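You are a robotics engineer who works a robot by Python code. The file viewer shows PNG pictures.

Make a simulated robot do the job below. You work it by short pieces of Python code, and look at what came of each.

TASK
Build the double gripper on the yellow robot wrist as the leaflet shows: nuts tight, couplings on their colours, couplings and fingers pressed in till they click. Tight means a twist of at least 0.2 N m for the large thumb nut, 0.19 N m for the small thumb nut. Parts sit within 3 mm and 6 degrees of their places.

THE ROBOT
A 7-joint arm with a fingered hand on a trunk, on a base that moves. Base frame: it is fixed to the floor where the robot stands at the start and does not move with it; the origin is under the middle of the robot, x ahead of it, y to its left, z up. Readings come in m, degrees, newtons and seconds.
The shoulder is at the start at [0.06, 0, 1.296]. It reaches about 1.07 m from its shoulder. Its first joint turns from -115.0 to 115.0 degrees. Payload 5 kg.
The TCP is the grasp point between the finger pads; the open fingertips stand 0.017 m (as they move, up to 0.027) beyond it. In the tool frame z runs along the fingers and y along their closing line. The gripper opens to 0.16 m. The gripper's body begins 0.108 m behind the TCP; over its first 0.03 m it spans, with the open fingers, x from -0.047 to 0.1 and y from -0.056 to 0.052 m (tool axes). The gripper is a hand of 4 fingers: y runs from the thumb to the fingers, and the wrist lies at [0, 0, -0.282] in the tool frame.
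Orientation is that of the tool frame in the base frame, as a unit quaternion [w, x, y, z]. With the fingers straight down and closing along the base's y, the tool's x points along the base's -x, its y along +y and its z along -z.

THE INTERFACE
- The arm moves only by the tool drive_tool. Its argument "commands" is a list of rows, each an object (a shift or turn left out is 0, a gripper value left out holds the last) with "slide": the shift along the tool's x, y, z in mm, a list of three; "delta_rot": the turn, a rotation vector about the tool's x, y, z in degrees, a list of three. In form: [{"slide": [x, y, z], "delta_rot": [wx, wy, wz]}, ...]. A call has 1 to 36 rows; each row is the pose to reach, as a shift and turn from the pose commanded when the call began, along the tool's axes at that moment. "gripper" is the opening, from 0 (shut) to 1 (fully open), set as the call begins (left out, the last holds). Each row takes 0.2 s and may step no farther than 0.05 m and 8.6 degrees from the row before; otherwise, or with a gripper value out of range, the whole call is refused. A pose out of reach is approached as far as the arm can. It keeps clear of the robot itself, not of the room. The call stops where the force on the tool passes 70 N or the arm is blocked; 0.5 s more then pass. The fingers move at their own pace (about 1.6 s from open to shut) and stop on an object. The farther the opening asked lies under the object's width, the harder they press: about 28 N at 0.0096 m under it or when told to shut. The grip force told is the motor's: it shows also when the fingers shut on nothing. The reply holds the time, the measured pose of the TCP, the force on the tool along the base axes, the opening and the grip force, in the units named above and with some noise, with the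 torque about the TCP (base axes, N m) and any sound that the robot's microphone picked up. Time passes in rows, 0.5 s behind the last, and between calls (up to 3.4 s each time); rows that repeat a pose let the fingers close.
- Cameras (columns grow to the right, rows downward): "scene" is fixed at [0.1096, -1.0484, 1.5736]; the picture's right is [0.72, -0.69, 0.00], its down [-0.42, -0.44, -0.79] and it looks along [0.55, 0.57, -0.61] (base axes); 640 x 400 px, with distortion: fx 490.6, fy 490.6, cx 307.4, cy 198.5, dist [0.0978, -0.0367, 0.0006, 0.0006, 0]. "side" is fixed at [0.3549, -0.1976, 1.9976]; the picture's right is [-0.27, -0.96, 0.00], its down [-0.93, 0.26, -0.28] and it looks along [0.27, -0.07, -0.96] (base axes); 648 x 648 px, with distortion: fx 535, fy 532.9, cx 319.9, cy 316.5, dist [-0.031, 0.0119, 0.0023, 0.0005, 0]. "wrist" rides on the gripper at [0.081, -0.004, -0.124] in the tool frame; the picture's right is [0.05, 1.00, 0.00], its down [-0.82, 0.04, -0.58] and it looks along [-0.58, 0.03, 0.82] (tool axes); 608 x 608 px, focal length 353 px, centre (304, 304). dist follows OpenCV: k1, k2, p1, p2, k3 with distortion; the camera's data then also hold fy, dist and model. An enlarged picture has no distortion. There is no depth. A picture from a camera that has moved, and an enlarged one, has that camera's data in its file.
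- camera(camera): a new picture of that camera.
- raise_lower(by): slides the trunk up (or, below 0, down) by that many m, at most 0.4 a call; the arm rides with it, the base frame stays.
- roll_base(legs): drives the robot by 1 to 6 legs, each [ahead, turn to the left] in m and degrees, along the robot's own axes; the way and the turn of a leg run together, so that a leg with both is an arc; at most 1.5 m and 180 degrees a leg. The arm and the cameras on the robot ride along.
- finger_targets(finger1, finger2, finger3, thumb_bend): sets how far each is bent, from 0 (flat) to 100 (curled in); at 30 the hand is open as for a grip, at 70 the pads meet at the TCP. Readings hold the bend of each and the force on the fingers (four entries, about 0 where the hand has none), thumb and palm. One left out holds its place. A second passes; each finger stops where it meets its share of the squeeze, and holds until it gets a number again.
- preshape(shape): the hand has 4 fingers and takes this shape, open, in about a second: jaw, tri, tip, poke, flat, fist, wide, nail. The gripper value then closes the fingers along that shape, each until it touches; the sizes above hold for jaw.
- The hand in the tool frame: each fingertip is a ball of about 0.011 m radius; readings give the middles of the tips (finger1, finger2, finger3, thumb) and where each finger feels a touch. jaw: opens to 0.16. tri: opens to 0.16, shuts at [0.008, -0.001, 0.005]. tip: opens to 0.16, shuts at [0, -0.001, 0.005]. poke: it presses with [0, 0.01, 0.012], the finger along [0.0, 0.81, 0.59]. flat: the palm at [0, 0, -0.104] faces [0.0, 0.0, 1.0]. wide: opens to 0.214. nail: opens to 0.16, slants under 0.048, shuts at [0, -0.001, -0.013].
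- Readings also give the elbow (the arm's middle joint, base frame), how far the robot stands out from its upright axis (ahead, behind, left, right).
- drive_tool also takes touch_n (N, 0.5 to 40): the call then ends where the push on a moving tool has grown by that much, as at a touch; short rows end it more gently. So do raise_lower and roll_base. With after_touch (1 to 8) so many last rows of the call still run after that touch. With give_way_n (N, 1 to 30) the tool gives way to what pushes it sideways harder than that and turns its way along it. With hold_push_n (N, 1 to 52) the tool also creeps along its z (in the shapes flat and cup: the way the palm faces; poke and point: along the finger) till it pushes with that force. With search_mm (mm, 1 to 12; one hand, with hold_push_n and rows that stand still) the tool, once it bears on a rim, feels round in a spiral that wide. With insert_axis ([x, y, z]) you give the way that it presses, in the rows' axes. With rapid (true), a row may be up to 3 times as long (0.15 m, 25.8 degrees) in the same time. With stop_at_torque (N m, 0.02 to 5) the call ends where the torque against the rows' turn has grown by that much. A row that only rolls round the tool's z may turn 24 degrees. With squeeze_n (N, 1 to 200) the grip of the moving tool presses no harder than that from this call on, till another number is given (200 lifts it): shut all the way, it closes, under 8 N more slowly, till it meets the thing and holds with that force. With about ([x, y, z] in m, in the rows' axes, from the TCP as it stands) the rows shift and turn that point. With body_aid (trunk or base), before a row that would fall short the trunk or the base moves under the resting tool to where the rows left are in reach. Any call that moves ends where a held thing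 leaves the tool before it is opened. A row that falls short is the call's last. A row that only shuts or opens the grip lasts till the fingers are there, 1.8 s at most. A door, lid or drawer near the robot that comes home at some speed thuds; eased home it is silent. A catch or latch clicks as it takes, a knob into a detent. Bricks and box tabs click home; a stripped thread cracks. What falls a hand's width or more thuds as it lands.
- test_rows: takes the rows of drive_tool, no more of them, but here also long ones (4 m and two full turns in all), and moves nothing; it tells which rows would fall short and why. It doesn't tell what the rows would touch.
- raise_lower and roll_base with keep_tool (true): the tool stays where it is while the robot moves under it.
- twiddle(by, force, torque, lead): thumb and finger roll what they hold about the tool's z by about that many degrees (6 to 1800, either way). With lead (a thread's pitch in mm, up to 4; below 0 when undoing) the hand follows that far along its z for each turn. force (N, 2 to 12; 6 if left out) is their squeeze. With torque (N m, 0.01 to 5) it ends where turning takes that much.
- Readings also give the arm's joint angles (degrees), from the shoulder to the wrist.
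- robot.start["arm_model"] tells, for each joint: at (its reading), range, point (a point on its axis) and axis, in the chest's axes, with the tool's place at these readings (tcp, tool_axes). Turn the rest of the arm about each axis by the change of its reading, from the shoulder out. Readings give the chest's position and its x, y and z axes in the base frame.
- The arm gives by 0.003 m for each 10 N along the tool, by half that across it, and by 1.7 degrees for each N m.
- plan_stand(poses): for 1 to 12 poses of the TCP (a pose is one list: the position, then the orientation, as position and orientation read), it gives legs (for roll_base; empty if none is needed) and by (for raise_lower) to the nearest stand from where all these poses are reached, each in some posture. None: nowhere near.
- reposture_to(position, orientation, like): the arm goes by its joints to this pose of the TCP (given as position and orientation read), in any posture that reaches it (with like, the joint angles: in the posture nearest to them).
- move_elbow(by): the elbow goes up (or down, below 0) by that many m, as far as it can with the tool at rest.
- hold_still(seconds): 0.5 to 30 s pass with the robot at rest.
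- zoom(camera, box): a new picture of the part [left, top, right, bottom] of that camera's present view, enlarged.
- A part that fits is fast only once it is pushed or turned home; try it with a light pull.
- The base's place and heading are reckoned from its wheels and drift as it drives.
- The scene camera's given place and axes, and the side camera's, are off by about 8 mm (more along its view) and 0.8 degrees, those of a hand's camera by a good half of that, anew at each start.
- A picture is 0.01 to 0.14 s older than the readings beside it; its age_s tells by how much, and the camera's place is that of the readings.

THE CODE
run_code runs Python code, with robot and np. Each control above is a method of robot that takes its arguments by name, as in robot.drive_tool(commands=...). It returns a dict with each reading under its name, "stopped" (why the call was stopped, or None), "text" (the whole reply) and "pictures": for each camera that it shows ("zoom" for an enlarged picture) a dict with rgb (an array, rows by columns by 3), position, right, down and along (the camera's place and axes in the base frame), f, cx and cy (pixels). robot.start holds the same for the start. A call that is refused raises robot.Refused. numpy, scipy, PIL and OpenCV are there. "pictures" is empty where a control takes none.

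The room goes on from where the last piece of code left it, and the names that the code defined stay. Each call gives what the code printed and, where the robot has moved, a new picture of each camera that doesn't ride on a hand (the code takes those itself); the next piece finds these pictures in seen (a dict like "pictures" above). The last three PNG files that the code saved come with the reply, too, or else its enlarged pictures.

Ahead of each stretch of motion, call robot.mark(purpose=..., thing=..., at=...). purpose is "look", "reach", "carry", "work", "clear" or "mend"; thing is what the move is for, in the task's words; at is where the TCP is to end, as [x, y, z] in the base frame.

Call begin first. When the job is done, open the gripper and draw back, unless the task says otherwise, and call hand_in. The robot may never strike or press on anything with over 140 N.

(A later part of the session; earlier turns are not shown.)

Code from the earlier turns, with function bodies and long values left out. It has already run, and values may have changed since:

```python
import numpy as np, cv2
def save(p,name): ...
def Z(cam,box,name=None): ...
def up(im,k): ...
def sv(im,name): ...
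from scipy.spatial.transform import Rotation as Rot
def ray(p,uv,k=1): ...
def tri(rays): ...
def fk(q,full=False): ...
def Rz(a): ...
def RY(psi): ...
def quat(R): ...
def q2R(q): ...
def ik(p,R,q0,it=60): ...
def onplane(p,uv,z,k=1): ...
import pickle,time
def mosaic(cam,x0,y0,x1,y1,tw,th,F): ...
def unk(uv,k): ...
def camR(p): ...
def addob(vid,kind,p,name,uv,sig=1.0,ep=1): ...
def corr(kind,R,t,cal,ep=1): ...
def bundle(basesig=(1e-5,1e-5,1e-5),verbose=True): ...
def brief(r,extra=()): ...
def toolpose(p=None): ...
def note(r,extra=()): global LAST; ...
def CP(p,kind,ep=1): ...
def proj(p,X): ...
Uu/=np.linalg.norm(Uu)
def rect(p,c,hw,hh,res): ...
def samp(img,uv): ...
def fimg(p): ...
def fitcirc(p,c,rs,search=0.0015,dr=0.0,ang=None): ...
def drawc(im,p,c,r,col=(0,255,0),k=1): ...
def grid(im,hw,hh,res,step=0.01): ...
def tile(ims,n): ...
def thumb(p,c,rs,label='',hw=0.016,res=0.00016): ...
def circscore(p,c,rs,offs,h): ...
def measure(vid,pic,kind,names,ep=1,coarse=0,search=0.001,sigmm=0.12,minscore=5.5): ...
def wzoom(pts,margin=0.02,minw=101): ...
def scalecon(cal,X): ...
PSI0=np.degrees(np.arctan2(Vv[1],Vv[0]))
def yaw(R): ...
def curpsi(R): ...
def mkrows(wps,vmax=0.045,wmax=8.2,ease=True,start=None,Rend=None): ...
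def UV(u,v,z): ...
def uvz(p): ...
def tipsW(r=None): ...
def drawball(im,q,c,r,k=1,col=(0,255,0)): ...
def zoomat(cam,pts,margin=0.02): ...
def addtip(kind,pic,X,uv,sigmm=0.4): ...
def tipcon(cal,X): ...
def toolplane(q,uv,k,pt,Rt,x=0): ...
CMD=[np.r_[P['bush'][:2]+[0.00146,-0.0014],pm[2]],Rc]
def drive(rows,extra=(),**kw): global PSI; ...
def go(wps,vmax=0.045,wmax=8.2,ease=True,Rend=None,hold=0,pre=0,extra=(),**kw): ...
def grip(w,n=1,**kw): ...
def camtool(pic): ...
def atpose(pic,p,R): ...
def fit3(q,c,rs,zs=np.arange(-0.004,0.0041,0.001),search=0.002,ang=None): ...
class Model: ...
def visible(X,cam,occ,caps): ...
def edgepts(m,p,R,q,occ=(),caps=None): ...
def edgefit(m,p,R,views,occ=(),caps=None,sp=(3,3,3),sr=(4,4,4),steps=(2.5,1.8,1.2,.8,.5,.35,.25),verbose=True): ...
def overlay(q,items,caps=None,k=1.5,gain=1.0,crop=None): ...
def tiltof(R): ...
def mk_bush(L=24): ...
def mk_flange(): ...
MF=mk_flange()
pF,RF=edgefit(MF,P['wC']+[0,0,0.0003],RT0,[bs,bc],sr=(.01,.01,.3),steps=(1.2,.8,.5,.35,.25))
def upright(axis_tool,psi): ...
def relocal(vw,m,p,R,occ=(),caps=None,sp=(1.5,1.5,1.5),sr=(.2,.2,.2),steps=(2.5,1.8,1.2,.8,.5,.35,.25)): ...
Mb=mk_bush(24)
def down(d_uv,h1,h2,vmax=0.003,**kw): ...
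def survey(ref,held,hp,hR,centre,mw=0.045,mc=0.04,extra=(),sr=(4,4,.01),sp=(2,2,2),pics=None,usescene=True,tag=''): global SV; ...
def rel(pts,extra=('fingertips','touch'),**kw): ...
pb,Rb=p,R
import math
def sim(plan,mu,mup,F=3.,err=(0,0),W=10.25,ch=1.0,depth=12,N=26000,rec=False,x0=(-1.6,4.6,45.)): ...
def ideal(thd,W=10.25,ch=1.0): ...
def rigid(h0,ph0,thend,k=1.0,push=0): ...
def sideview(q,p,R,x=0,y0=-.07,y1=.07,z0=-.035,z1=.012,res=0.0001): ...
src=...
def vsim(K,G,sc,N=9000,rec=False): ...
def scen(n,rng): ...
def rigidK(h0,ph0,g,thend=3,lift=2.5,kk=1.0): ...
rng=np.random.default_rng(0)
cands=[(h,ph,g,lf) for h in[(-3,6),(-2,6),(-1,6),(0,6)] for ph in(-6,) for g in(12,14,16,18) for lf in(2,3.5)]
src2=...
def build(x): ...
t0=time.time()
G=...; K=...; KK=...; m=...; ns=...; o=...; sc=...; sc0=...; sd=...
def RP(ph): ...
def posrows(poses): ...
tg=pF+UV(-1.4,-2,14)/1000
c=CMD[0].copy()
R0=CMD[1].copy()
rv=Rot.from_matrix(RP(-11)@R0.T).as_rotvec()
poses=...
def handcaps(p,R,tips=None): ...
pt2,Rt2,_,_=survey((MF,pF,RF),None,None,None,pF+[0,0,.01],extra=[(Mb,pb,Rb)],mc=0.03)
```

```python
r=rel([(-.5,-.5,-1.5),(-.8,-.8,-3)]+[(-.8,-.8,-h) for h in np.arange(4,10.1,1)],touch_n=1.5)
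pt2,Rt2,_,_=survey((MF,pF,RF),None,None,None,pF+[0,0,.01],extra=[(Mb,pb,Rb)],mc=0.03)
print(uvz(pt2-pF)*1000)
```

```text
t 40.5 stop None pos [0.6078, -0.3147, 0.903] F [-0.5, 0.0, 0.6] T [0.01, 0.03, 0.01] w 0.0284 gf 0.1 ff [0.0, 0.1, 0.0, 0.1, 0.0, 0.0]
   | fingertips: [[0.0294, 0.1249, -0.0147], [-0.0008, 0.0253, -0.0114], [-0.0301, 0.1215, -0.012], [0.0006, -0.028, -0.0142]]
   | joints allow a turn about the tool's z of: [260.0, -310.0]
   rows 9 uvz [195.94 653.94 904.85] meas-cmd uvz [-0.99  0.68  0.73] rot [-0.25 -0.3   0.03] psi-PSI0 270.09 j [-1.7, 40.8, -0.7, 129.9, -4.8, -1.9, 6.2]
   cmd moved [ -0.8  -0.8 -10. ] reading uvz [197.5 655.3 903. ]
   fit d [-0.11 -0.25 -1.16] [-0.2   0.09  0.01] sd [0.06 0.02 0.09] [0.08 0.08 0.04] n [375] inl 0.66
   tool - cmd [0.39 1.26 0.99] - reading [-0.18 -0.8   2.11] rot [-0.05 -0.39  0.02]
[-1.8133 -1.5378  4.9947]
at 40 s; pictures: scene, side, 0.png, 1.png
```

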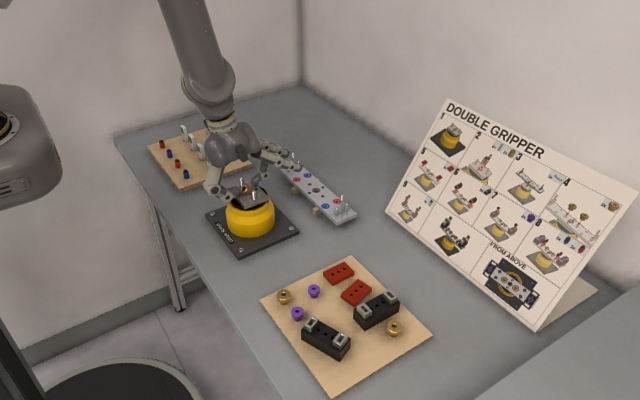

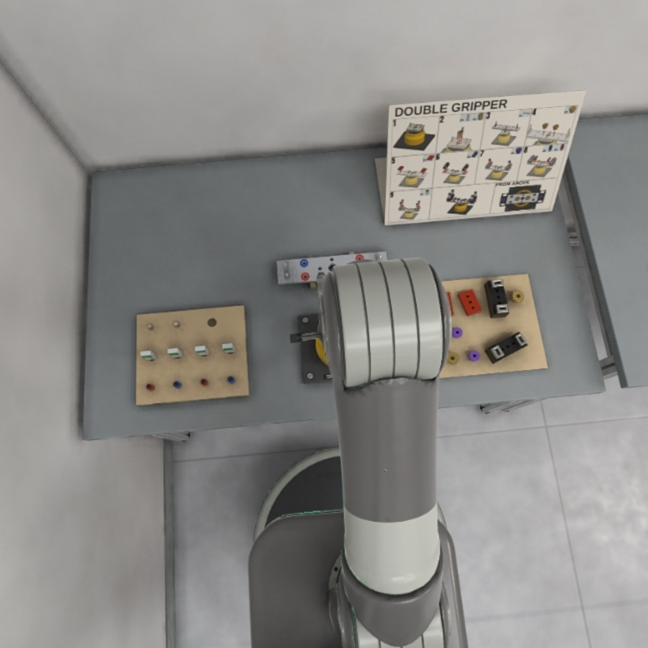

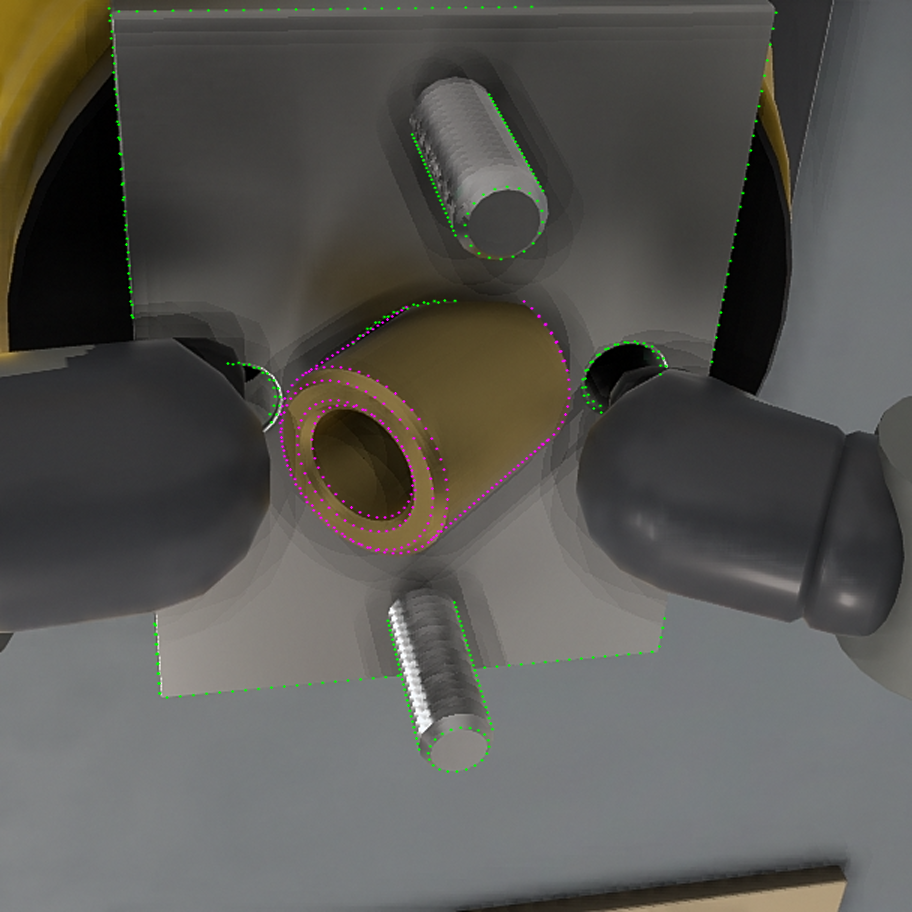

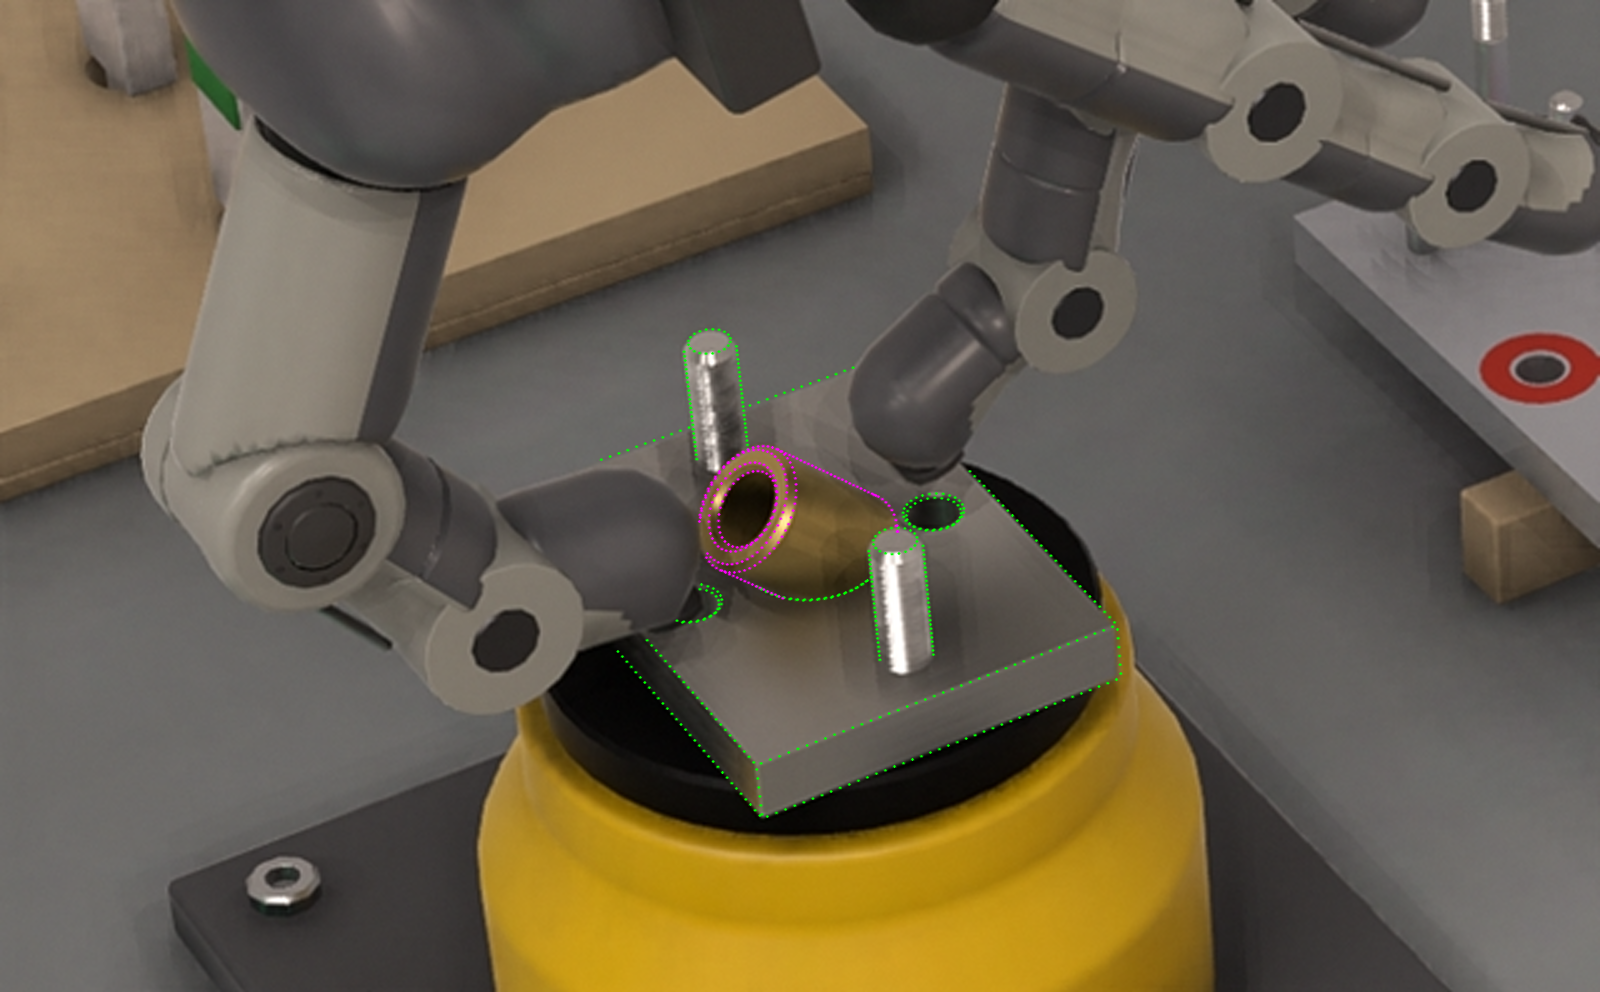

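```python
r=grip(0.012,squeeze_n=4,n=3)
def survey_b(p,R):
    pt,Rt=toolpose()
    z=wzoom([pF+[0,0,.01]],0.04);zc=zoomat('scene',[pF+[0,0,.01]],0.03)
    pt2,Rt2,_,_=survey((MF,pF,RF),None,None,None,pF,extra=[(Mb,p,R)],pics=(z,zc))
    p,R=edgefit(Mb,p,R,[SV['vw'],SV['vc']],[(MF,pF,RF)],SV['caps'],sr=(10,5,.01),sp=(2,3,3),steps=(2,1.5,1,.7,.5,.35,.25))
    print('tcp',uvz(pt2-pF)*1000,'centre',uvz(p-R[:,2]*0.012-pF)*1000,'tilt',tiltof(R),np.degrees(np.arccos(R[2,2])))
    sv(overlay(SV['vw'],[(Mb,p,R)],SV['caps'],gain=1.4),'0.png');sv(overlay(SV['vc'],[(Mb,p,R)],SV['caps'],k=4,gain=1.4)[350:1250,650:1950],'1.png')
    return pt2,Rt2,p,R
pt2,Rt2,pb,Rb=survey_b(pb,Rb)
```

```text
t 42.2 stop None pos [0.6064, -0.3146, 0.9056] F [-0.4, 0.1, 1.1] T [0.01, -0.03, -0.01] w 0.0172 gf 4.2 ff [0.1, 2.4, 0.0, 0.0, 2.6, 0.0]
   | mean force: [0.02, -0.23, 0.87]
   | fingertips: [[0.0299, 0.1057, -0.0009], [0.0004, 0.0164, -0.0126], [-0.0301, 0.1075, -0.0037], [-0.0006, -0.0225, -0.0153]]
   | touch: [-, [-0.0012, 0.0099, -0.003], -, [-0.0013, -0.0144, -0.0043]]
   | joints allow a turn about the tool's z of: [260.0, -310.0]
   rows 3 uvz [197.32 654.68 905.18] meas-cmd uvz [0.38 1.42 1.06] rot [-0.07 -0.26  0.02] psi-PSI0 270.07 j [-1.8, 40.7, -0.7, 130.0, -4.8, -1.8, 6.2]
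   fit d [ 0.09 -0.82 -0.42] [-0.17  0.19  0.01] sd [0.06 0.03 0.09] [0.08 0.08 0.04] n [303] inl 0.67
   tool - cmd [0.26 1.14 1.55] - reading [-0.47  0.47  0.07] rot [ 0.1  -0.44  0.01]
   fit d [0.13 0.06 0.1 ] [-0.04 -0.17 -0.  ] sd [0.04 0.04 0.05] [0.22 0.2  0.01] n [186, 166] inl 0.67
tcp [-1.9406 -1.6641  5.5505] centre [-0.4211 -1.6661  5.0012] tilt [ -0.07 -40.86] 45.49146277304075
at 42 s; pictures: scene, side, 0.png, 1.png
```

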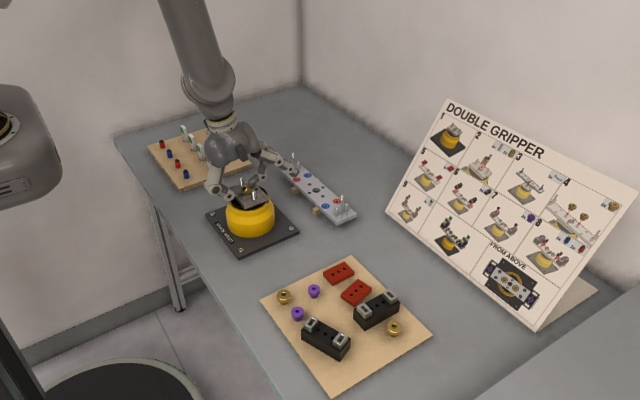

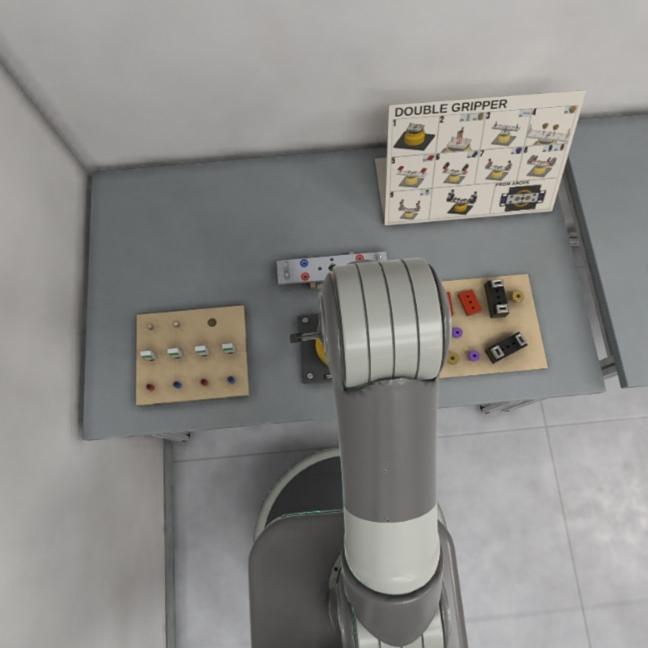

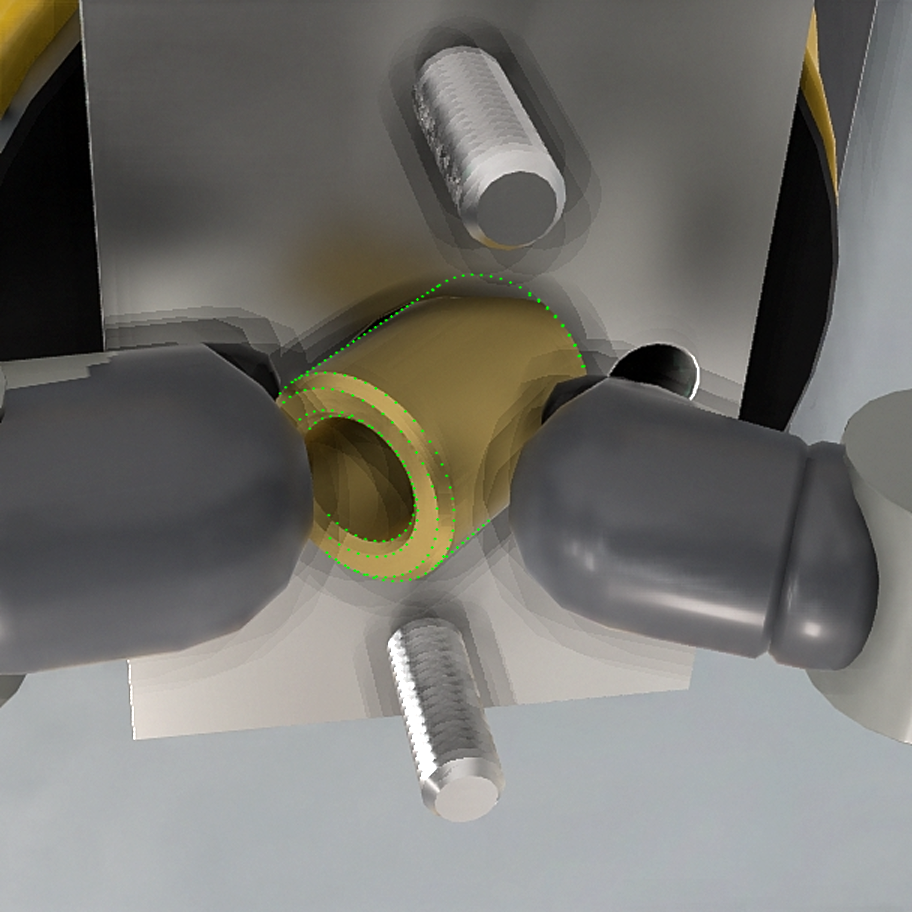

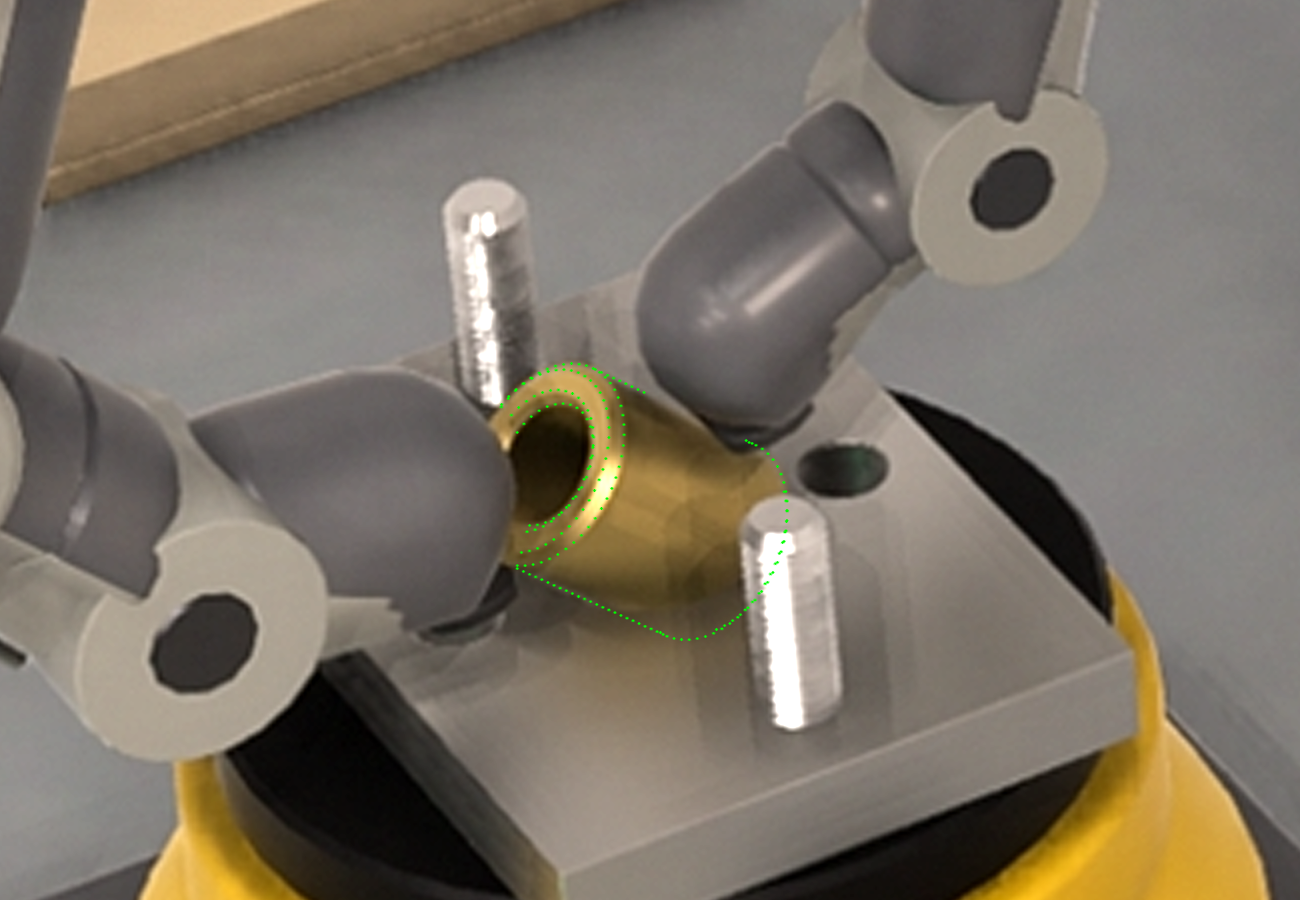

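```python
src3=src2.replace("yt=-g/2-2-sc['rt'];yf=g/2-1.5+sc['rf']","yt=-g/2-13.9;yf=g/2+7.8").replace("(yt,12.2,sc['rt'],0),(yf,11.5,sc['rf'],0)","(yt,14.4,sc['rt'],0),(yf,11.7,sc['rf'],0)")
src3=src3.replace("12.2-sc['ntz']","14.4-sc['ntz']").replace("12.6-sc['ntz']","14.2-sc['ntz']").replace("13-sc['ntz']","14.0-sc['ntz']").replace("11.5-sc['nfz']","11.7-sc['nfz']").replace("11.9-sc['nfz']","11.5-sc['nfz']")
src3=src3.replace("rt=U(12,13),rf=U(10,11),nty=U(8,10),ntz=U(13.3,15.5),nfy=U(5.5,7.5),nfz=U(10.5,12.5)","rt=U(11.3,12.6),rf=U(9.3,10.5),nty=U(8,9.3),ntz=U(10.3,12.5),nfy=U(6.3,7.5),nfz=U(9,10.3)")
src3=src3.replace("x=np.full(n,-1.5,f);zz=np.full(n,4.4,f)","x=np.full(n,-1.45,f);zz=np.full(n,4.4,f)").replace("hz=k[:,1]+sc['ez']","hz=k[:,1]-0.5+sc['ez']")
exec(src3)
def build(x):
    K,G=rigidK((x[0],x[1]),x[2],x[3],x[4],x[5]);K[3:,:]+=np.array([x[6:9]*f+x[9:12]*4*f*(1-f) for f in(.25,.5,.75,1)]);G[0]=21
    return K,G
m=np.r_[-2,4.5,-15,9,7,2.5,np.zeros(6)];sd=np.r_[1,1,4,1.5,3,1,1,1,3,.7,.7,2]
t0=time.time()
for gen in range(6):
    ns=20;nc=50;sc0=scen(ns,rng);sc0['F']=rng.uniform(5,8,ns);Xs=m+sd*rng.standard_normal((nc,12));Xs[0]=m
    KK=[build(x) for x in Xs];K=np.repeat(np.array([a for a,b in KK]),ns,0);G=np.repeat(np.array([b for a,b in KK]),ns,0);sc={k:np.tile(v,nc) for k,v in sc0.items()}
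    o=vsim(K,G,sc,N=6500);ok=((np.abs(o['th'])<12)&(np.abs(o['x'])<3)&(o['z']<11)).reshape(nc,ns).mean(1)
    cl=o['clear'].reshape(nc,ns);fm=o['fmax'].reshape(nc,ns).mean(1);tb=np.abs(o['before'][2]-4).reshape(nc,ns).clip(0,30).mean(1)
    J=ok-0.2*np.maximum(0,0.3-cl).mean(1)-0.01*fm-0.01*tb-0.004*np.maximum(0,K[::ns,-1,2]-28)
    el=np.argsort(-J)[:10];print(gen,'mean ok',ok[0],'best',ok[el].round(2),fm[el].mean().round(1),cl[el].min().round(1),round(time.time()-t0));m=Xs[el].mean(0);sd=0.5*sd+0.5*Xs[el].std(0)
print(m.round(2));print(build(m))
```

```text
0 mean ok 0.65 best [0.8  0.85 0.7  0.8  0.65 1.   0.65 0.8  0.55 0.65] 8.6 -2.8 34
1 mean ok 0.75 best [0.95 0.9  0.85 0.8  0.8  0.8  0.9  0.8  1.   0.85] 8.1 -1.7 73
2 mean ok 0.85 best [0.85 0.9  0.8  0.85 0.8  0.8  0.75 0.75 0.7  0.75] 8.0 -1.4 109
3 mean ok 0.75 best [0.9  0.8  0.85 0.8  0.8  0.8  0.75 0.75 0.75 0.75] 8.4 -1.1 162
4 mean ok 0.8 best [1.   0.95 0.95 1.   0.95 0.9  0.9  0.85 0.8  0.8 ] 7.8 -1.0 223
5 mean ok 0.95 best [1.   1.   1.   0.95 0.95 0.95 1.   0.95 0.95 0.95] 8.2 -0.5 277
[ -0.46   5.58 -15.49   8.42   5.51   2.54  -1.07  -0.28   1.81  -0.31   0.32   0.61]
(array([[ -0.4597,   5.5791, -15.4901],
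       [ -0.4597,   5.5791, -15.4901],
       [ -0.4597,   8.123 , -15.4901],
       [ -1.2312,   8.8897,  -4.709 ],
       [ -1.4514,  10.0968,   5.768 ],
       [ -0.8903,  11.6831,  15.9409],
       [  0.5076,  11.2876,  25.8096]]), array([21.    ,  8.4229,  8.4229,  8.4229,  8.4229,  8.4229,  8.4229]))
at 42 s; pictures: none, as the robot has not moved
```

```python
OFF=UV(0.0,1.1,1.2)/1000   # true minus commanded
def KP(v,z,ph,u=-1.7): return (pF+UV(u,v,z)/1000-OFF,RP(ph))
def interpK(Ks,n):
    Ks=np.array(Ks,float);t=np.linspace(0,len(Ks)-1,n+1)[1:]
    return [KP(*[np.interp(a,np.arange(len(Ks)),Ks[:,j]) for j in range(3)]) for a in t]
r=drive(posrows(interpK([(-1.7,5.3,-11),(-0.6,5.3,-15.5)],4)+[KP(-0.6,5.3,-15.5)]*3),('fingertips','touch','mean'),gripper=0.0085/0.16,squeeze_n=6)
pt2,Rt2,pb,Rb=survey_b(pb,Rb)
def touches():
    import re,ast
    l=[x for x in LAST['text'].split('\n') if x.startswith('touch:')]
    if not l:return [None]*4
    return ast.literal_eval(re.sub(r'(?<![\d.])-(?=[,\]])','None',l[0][6:].strip()))
for t,c in zip(touches(),LAST['fingertips']):
    if t:print('rel',(np.array(t)-c)*1000,'world',uvz(pt2+Rt2@(np.array(t)+[0,0,.0007])-pF)*1000)
```

```text
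t 43.7 stop None pos [0.6062, -0.3146, 0.9061] F [-0.6, 0.0, 2.9] T [0.01, -0.04, 0.02] w 0.0152 gf 6.0 ff [0.1, 4.2, 0.0, 0.0, 5.9, 0.0]
   | mean force: [-0.66, -0.09, 2.82]
   | fingertips: [[0.03, 0.0947, 0.004], [-0.0005, 0.0165, -0.0121], [-0.0299, 0.0955, 0.0035], [-0.0006, -0.0225, -0.0153]]
   | touch: [-, [-0.0012, 0.0102, -0.002], -, [0.0002, -0.0135, -0.0039]]
   | joints allow a turn about the tool's z of: [250.0, -310.0]
   rows 7 uvz [196.25 655.01 906.66] meas-cmd uvz [-1.18  0.65  2.44] rot [ 0.   -0.2   0.29] psi-PSI0 270.34 j [-2.7, 40.6, -1.7, 133.3, -2.0, -11.0, 8.2]
   fit d [ 0.46  0.1  -0.88] [-0.13  0.08  0.11] sd [0.06 0.03 0.09] [0.08 0.08 0.04] n [308] inl 0.72
   tool - cmd [-0.34 -0.42  2.22] - reading [-0.61  0.2   0.33] rot [ 0.13 -0.27  0.18]
   fit d [ 0.11 -0.19 -0.06] [ 0.91  0.08 -0.  ] sd [0.04 0.04 0.05] [0.22 0.21 0.01] n [192, 176] inl 0.64
tcp [-2.0448 -2.1233  6.3169] centre [-0.3267 -1.6215  4.9605] tilt [  0.01 -41.49] 46.39995661192305
rel [-0.7 -6.3 10.1] world [-0.894   7.3531 10.3225]
rel [ 0.8  9.  11.4] world [ -2.1979 -15.9868   5.7605]
at 44 s; pictures: scene, side, 0.png, 1.png
```

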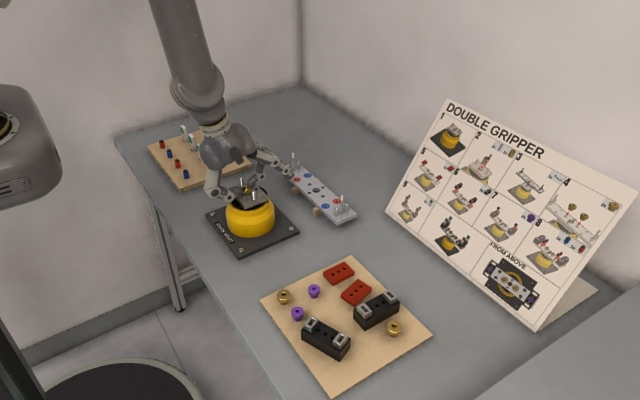

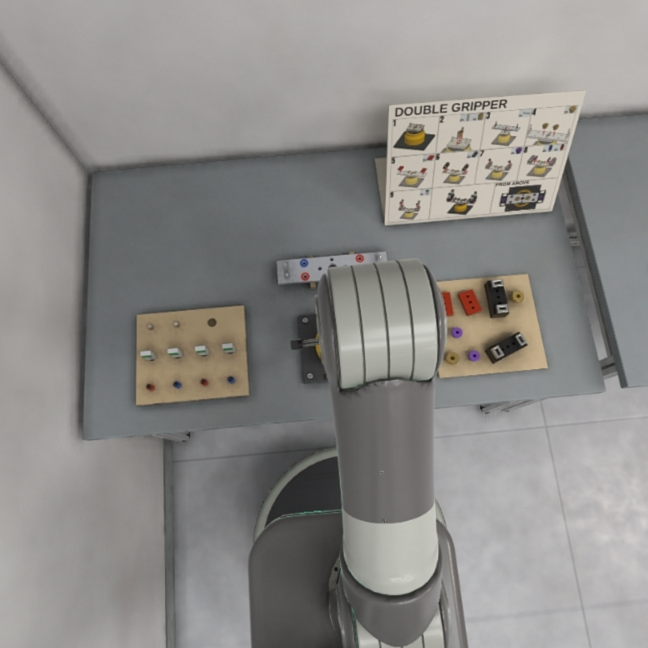

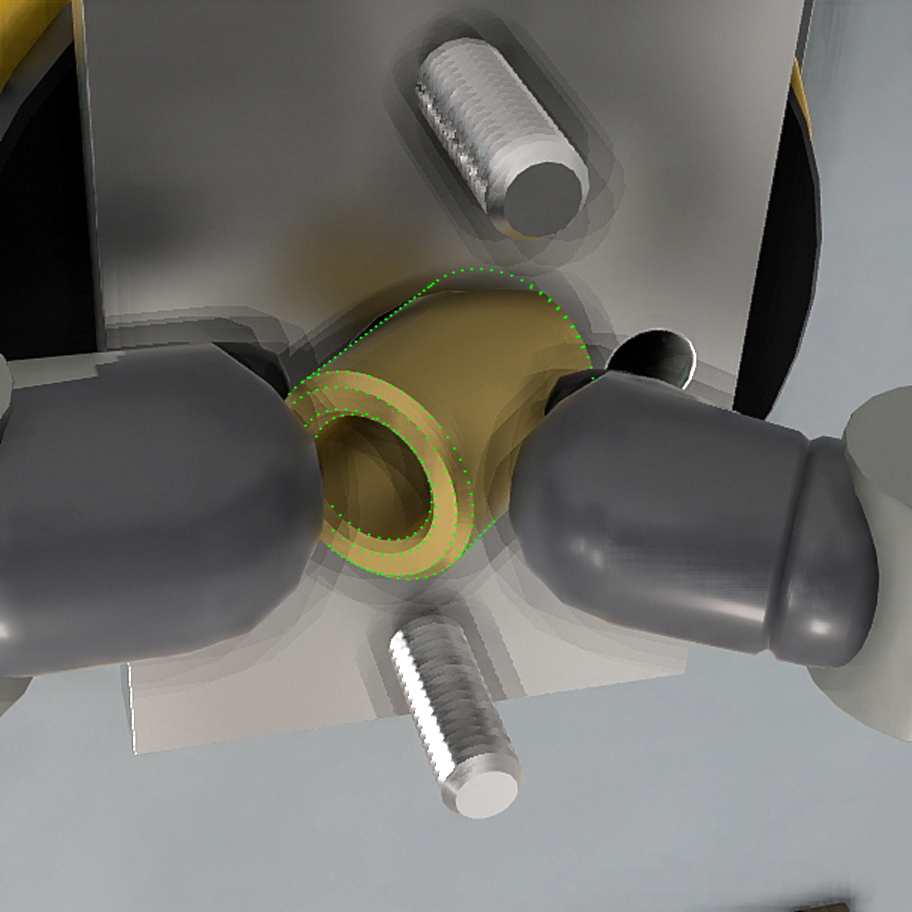

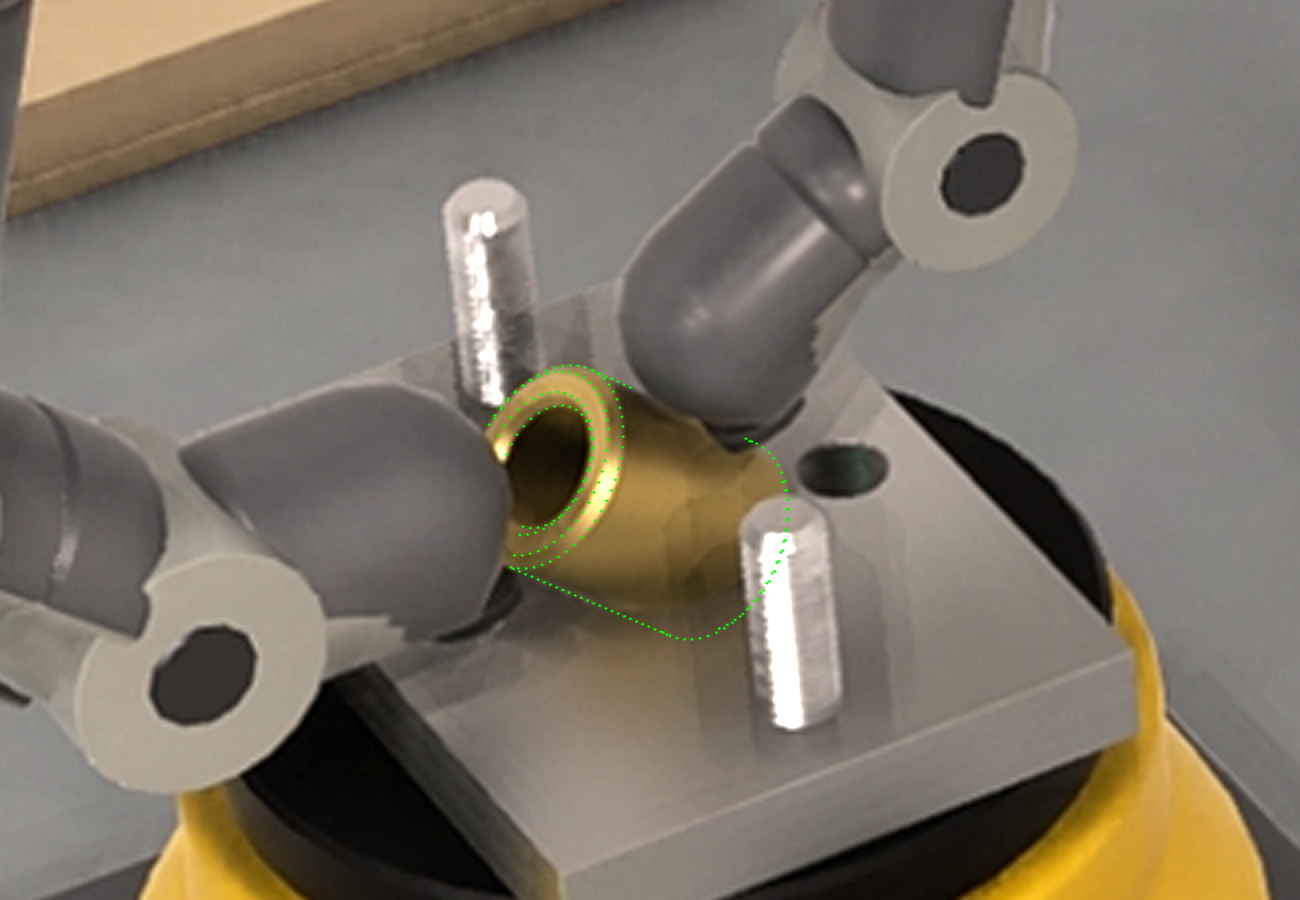

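```python
OFF=UV(-0.3,-0.2,1.2)/1000
r=drive(posrows([KP(-0.6,5.3,-15.5),KP(-0.6,4.6,-15.5),KP(-0.6,4.0,-15.5),KP(-0.6,4.0,-15.5)]),('fingertips','touch','mean'),gripper=0.0215/0.16)
r=grip(0.0085,squeeze_n=6,n=2)
def rep():
    for t,c in zip(touches(),LAST['fingertips']):
        if t:print('rel',(np.array(t)-c)*1000,'world',uvz(pt2+Rt2@(np.array(t)+[0,0,.0007])-pF)*1000)
pt2,Rt2,pb,Rb=survey_b(pb,Rb);rep()
```

```text
t 45.0 stop None pos [0.6077, -0.3161, 0.9031] F [1.1, 1.4, 4.3] T [0.02, 0.13, -0.07] w 0.0203 gf 0.0 ff [0.1, 0.0, 0.0, 0.0, 5.5, 0.0]
   | fingertips: [[0.03, 0.0947, 0.004], [-0.0007, 0.0187, -0.0115], [-0.0299, 0.0955, 0.0035], [-0.0011, -0.023, -0.0158]]
   | touch: [-, -, -, [0.0002, -0.0291, -0.004]]
   | joints allow a turn about the tool's z of: [250.0, -310.0]
   rows 4 uvz [199.03 655.72 904.32] meas-cmd uvz [1.29 0.06 1.4 ] rot [-0.31 -0.24  0.06] psi-PSI0 270.12 j [-2.4, 41.0, -1.6, 132.8, -2.3, -10.5, 8.1]
t 46.3 stop None pos [0.6082, -0.3161, 0.9035] F [-0.2, 2.5, 5.7] T [0.03, 0.08, -0.02] w 0.0179 gf 5.6 ff [0.0, 4.1, 0.0, 0.0, 8.3, 0.0]
   | mean force: [-1.18, 1.52, 6.54]
   | fingertips: [[0.0307, 0.1059, -0.0009], [0.0001, 0.017, -0.0127], [-0.0301, 0.1078, -0.0018], [-0.0003, -0.0231, -0.0156]]
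   | touch: [-, [-0.0015, 0.0107, -0.0035], -, [0.0003, -0.0185, -0.0051]]
   | joints allow a turn about the tool's z of: [250.0, -310.0]
   rows 2 uvz [197.26 655.02 904.89] meas-cmd uvz [-0.48 -0.65  1.97] rot [-0.16 -0.29  0.14] psi-PSI0 270.22 j [-2.4, 41.0, -1.6, 132.9, -2.2, -10.7, 8.1]
   fit d [-0.31  0.84 -1.26] [-0.16  0.06  0.04] sd [0.06 0.03 0.09] [0.08 0.08 0.04] n [312] inl 0.7
   tool - cmd [ 0.84 -0.7   1.95] - reading [-0.23 -1.01  1.36] rot [ 0.   -0.35  0.1 ]
   fit d [ 0.88 -0.52 -0.27] [ 3.11  0.02 -0.  ] sd [0.04 0.04 0.05] [0.21 0.2  0.01] n [200, 165] inl 0.67
tcp [-0.5637 -1.0958  4.748 ] centre [ 0.5508 -1.3482  4.8849] tilt [  0.03 -43.58] 49.511808526788975
rel [-1.6 -6.3  9.2] world [ 0.8858  8.4689 10.3153]
rel [ 0.6  4.6 10.5] world [ -0.8262 -20.0993   4.0409]
at 46 s; pictures: scene, side, 0.png, 1.png
```

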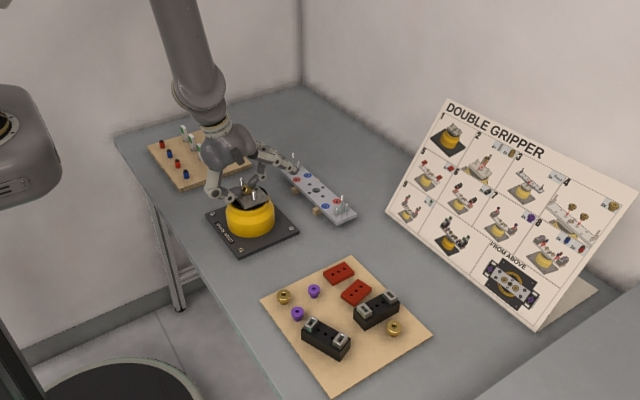

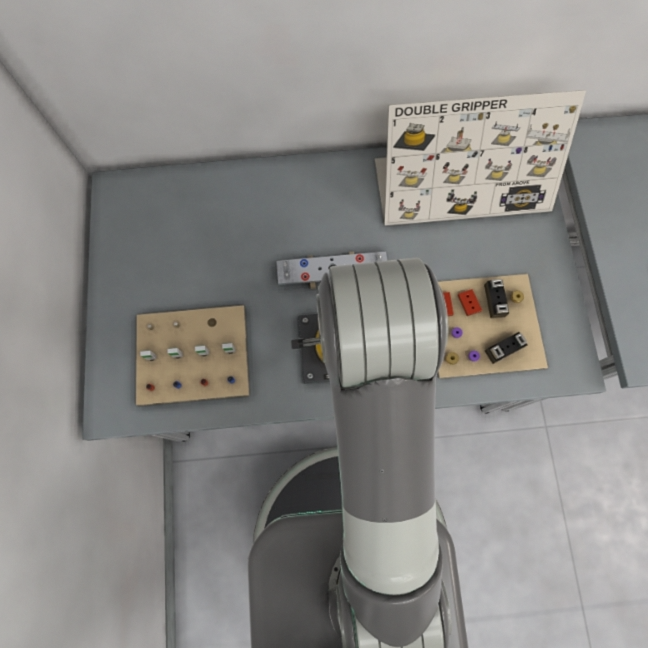

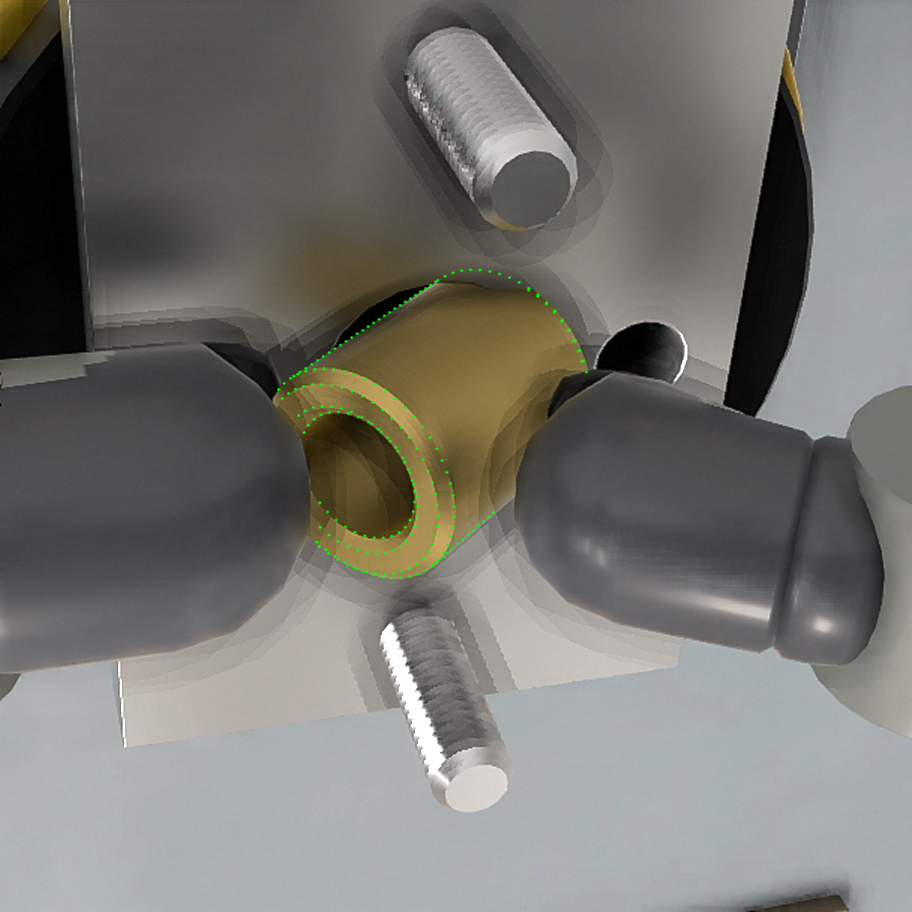

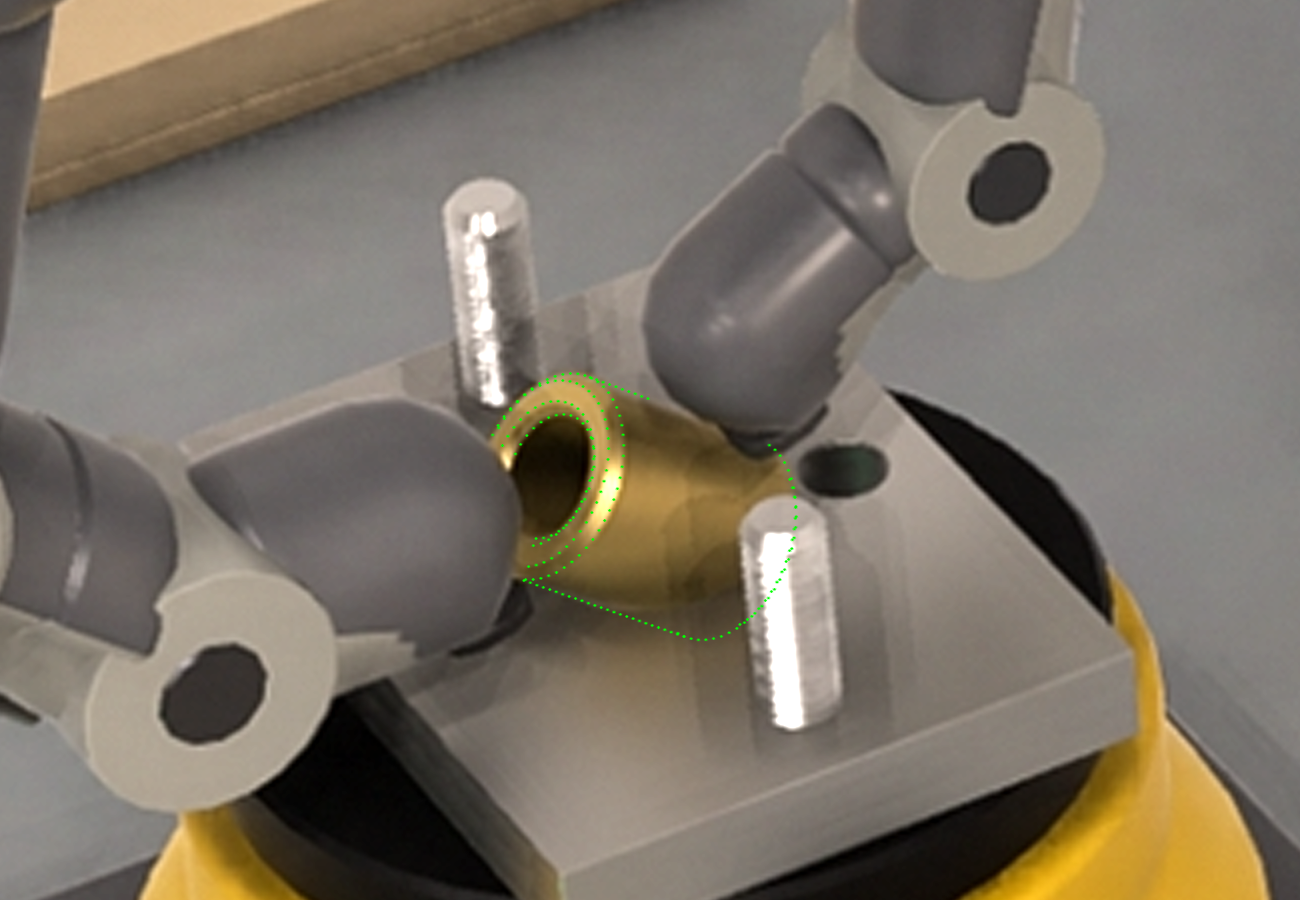

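```python
def rig(h0,ph0,th0,t,lift=0.):
    d=math.radians(th0-t);r=np.array(h0)+[0,lift]-ideal(th0);c=ideal(max(t,8))
    return (c[0]+r[0]*math.cos(d)+r[1]*math.sin(d),c[1]-r[0]*math.sin(d)+r[1]*math.cos(d),ph0+th0-t)
OFF=UV(0.3,-0.4,1.0)/1000
Ks=[(-0.9,4.0,-15.5)]+[rig((-1.1,4.75),-15.5,49.5,t,l) for t,l in[(48,0.8),(44,1.3),(39,1.5),(34,1.5)]];print(np.round(Ks,2))
def interpK(Ks,n,u=-1.3):
    Ks=np.array(Ks,float);t=np.linspace(0,len(Ks)-1,n+1)[1:]
    return [KP(*[np.interp(a,np.arange(len(Ks)),Ks[:,j]) for j in range(3)],u=u) for a in t]
r=drive(posrows(interpK(Ks,10)),('fingertips','touch','mean'))
Rb=Rot.from_rotvec(-Uu*np.radians(10)).as_matrix()@Rb;pb=pF+UV(0.3,-2,5)/1000+Rb[:,2]*.012
pt2,Rt2,pb,Rb=survey_b(pb,Rb);rep()
```

```text
[[ -0.9    4.   -15.5 ]
 [ -1.22   5.57 -14.  ]
 [ -1.5    6.21 -10.  ]
 [ -1.79   6.75  -5.  ]
 [ -2.01   7.28   0.  ]]
t 48.6 stop None pos [0.6074, -0.3148, 0.9086] F [-2.1, 0.0, 2.6] T [-0.02, 0.01, -0.02] w 0.0138 gf 6.5 ff [0.2, 4.5, 0.0, 0.0, 8.0, 0.0]
   | fingertips: [[0.0298, 0.0951, 0.0048], [-0.0002, 0.0163, -0.0101], [-0.0304, 0.0947, 0.0039], [0.0, -0.0213, -0.0137]]
   | touch: [-, [0.0007, 0.0102, -0.0019], -, [-0.0001, -0.0123, -0.004]]
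   | joints allow a turn about the tool's z of: [250.0, -210.0]
   rows 10 uvz [198.48 654.89 908.15] meas-cmd uvz [0.95 0.44 1.76] rot [ 0.06 -0.1  -0.09] psi-PSI0 269.91 j [0.8, 42.2, 1.9, 121.4, -9.7, 18.8, 0.1]
   fit d [ 0.11 -0.33 -1.19] [-0.16  0.23  0.09] sd [0.08 0.02 0.11] [0.08 0.07 0.04] n [296] inl 0.68
   tool - cmd [-0.08  0.56  2.69] - reading [-0.22  0.06  0.48] rot [ 0.22 -0.33 -0.18]
   fit d [-0.89  0.26 -0.43] [ 0.08 -1.99  0.  ] sd [0.06 0.06 0.07] [0.3  0.34 0.01] n [171, 153] inl 0.48
tcp [-1.6766 -1.0532  8.962 ] centre [-0.1778 -1.5159  4.8513] tilt [ -1.96 -36.49] 39.63064484377397
rel [ 0.9 -6.1  8.2] world [-2.3514  9.1443 10.1972]
rel [-0.1  9.   9.7] world [ -1.6345 -13.366   12.2152]
at 49 s; pictures: scene, side, 0.png, 1.png
```

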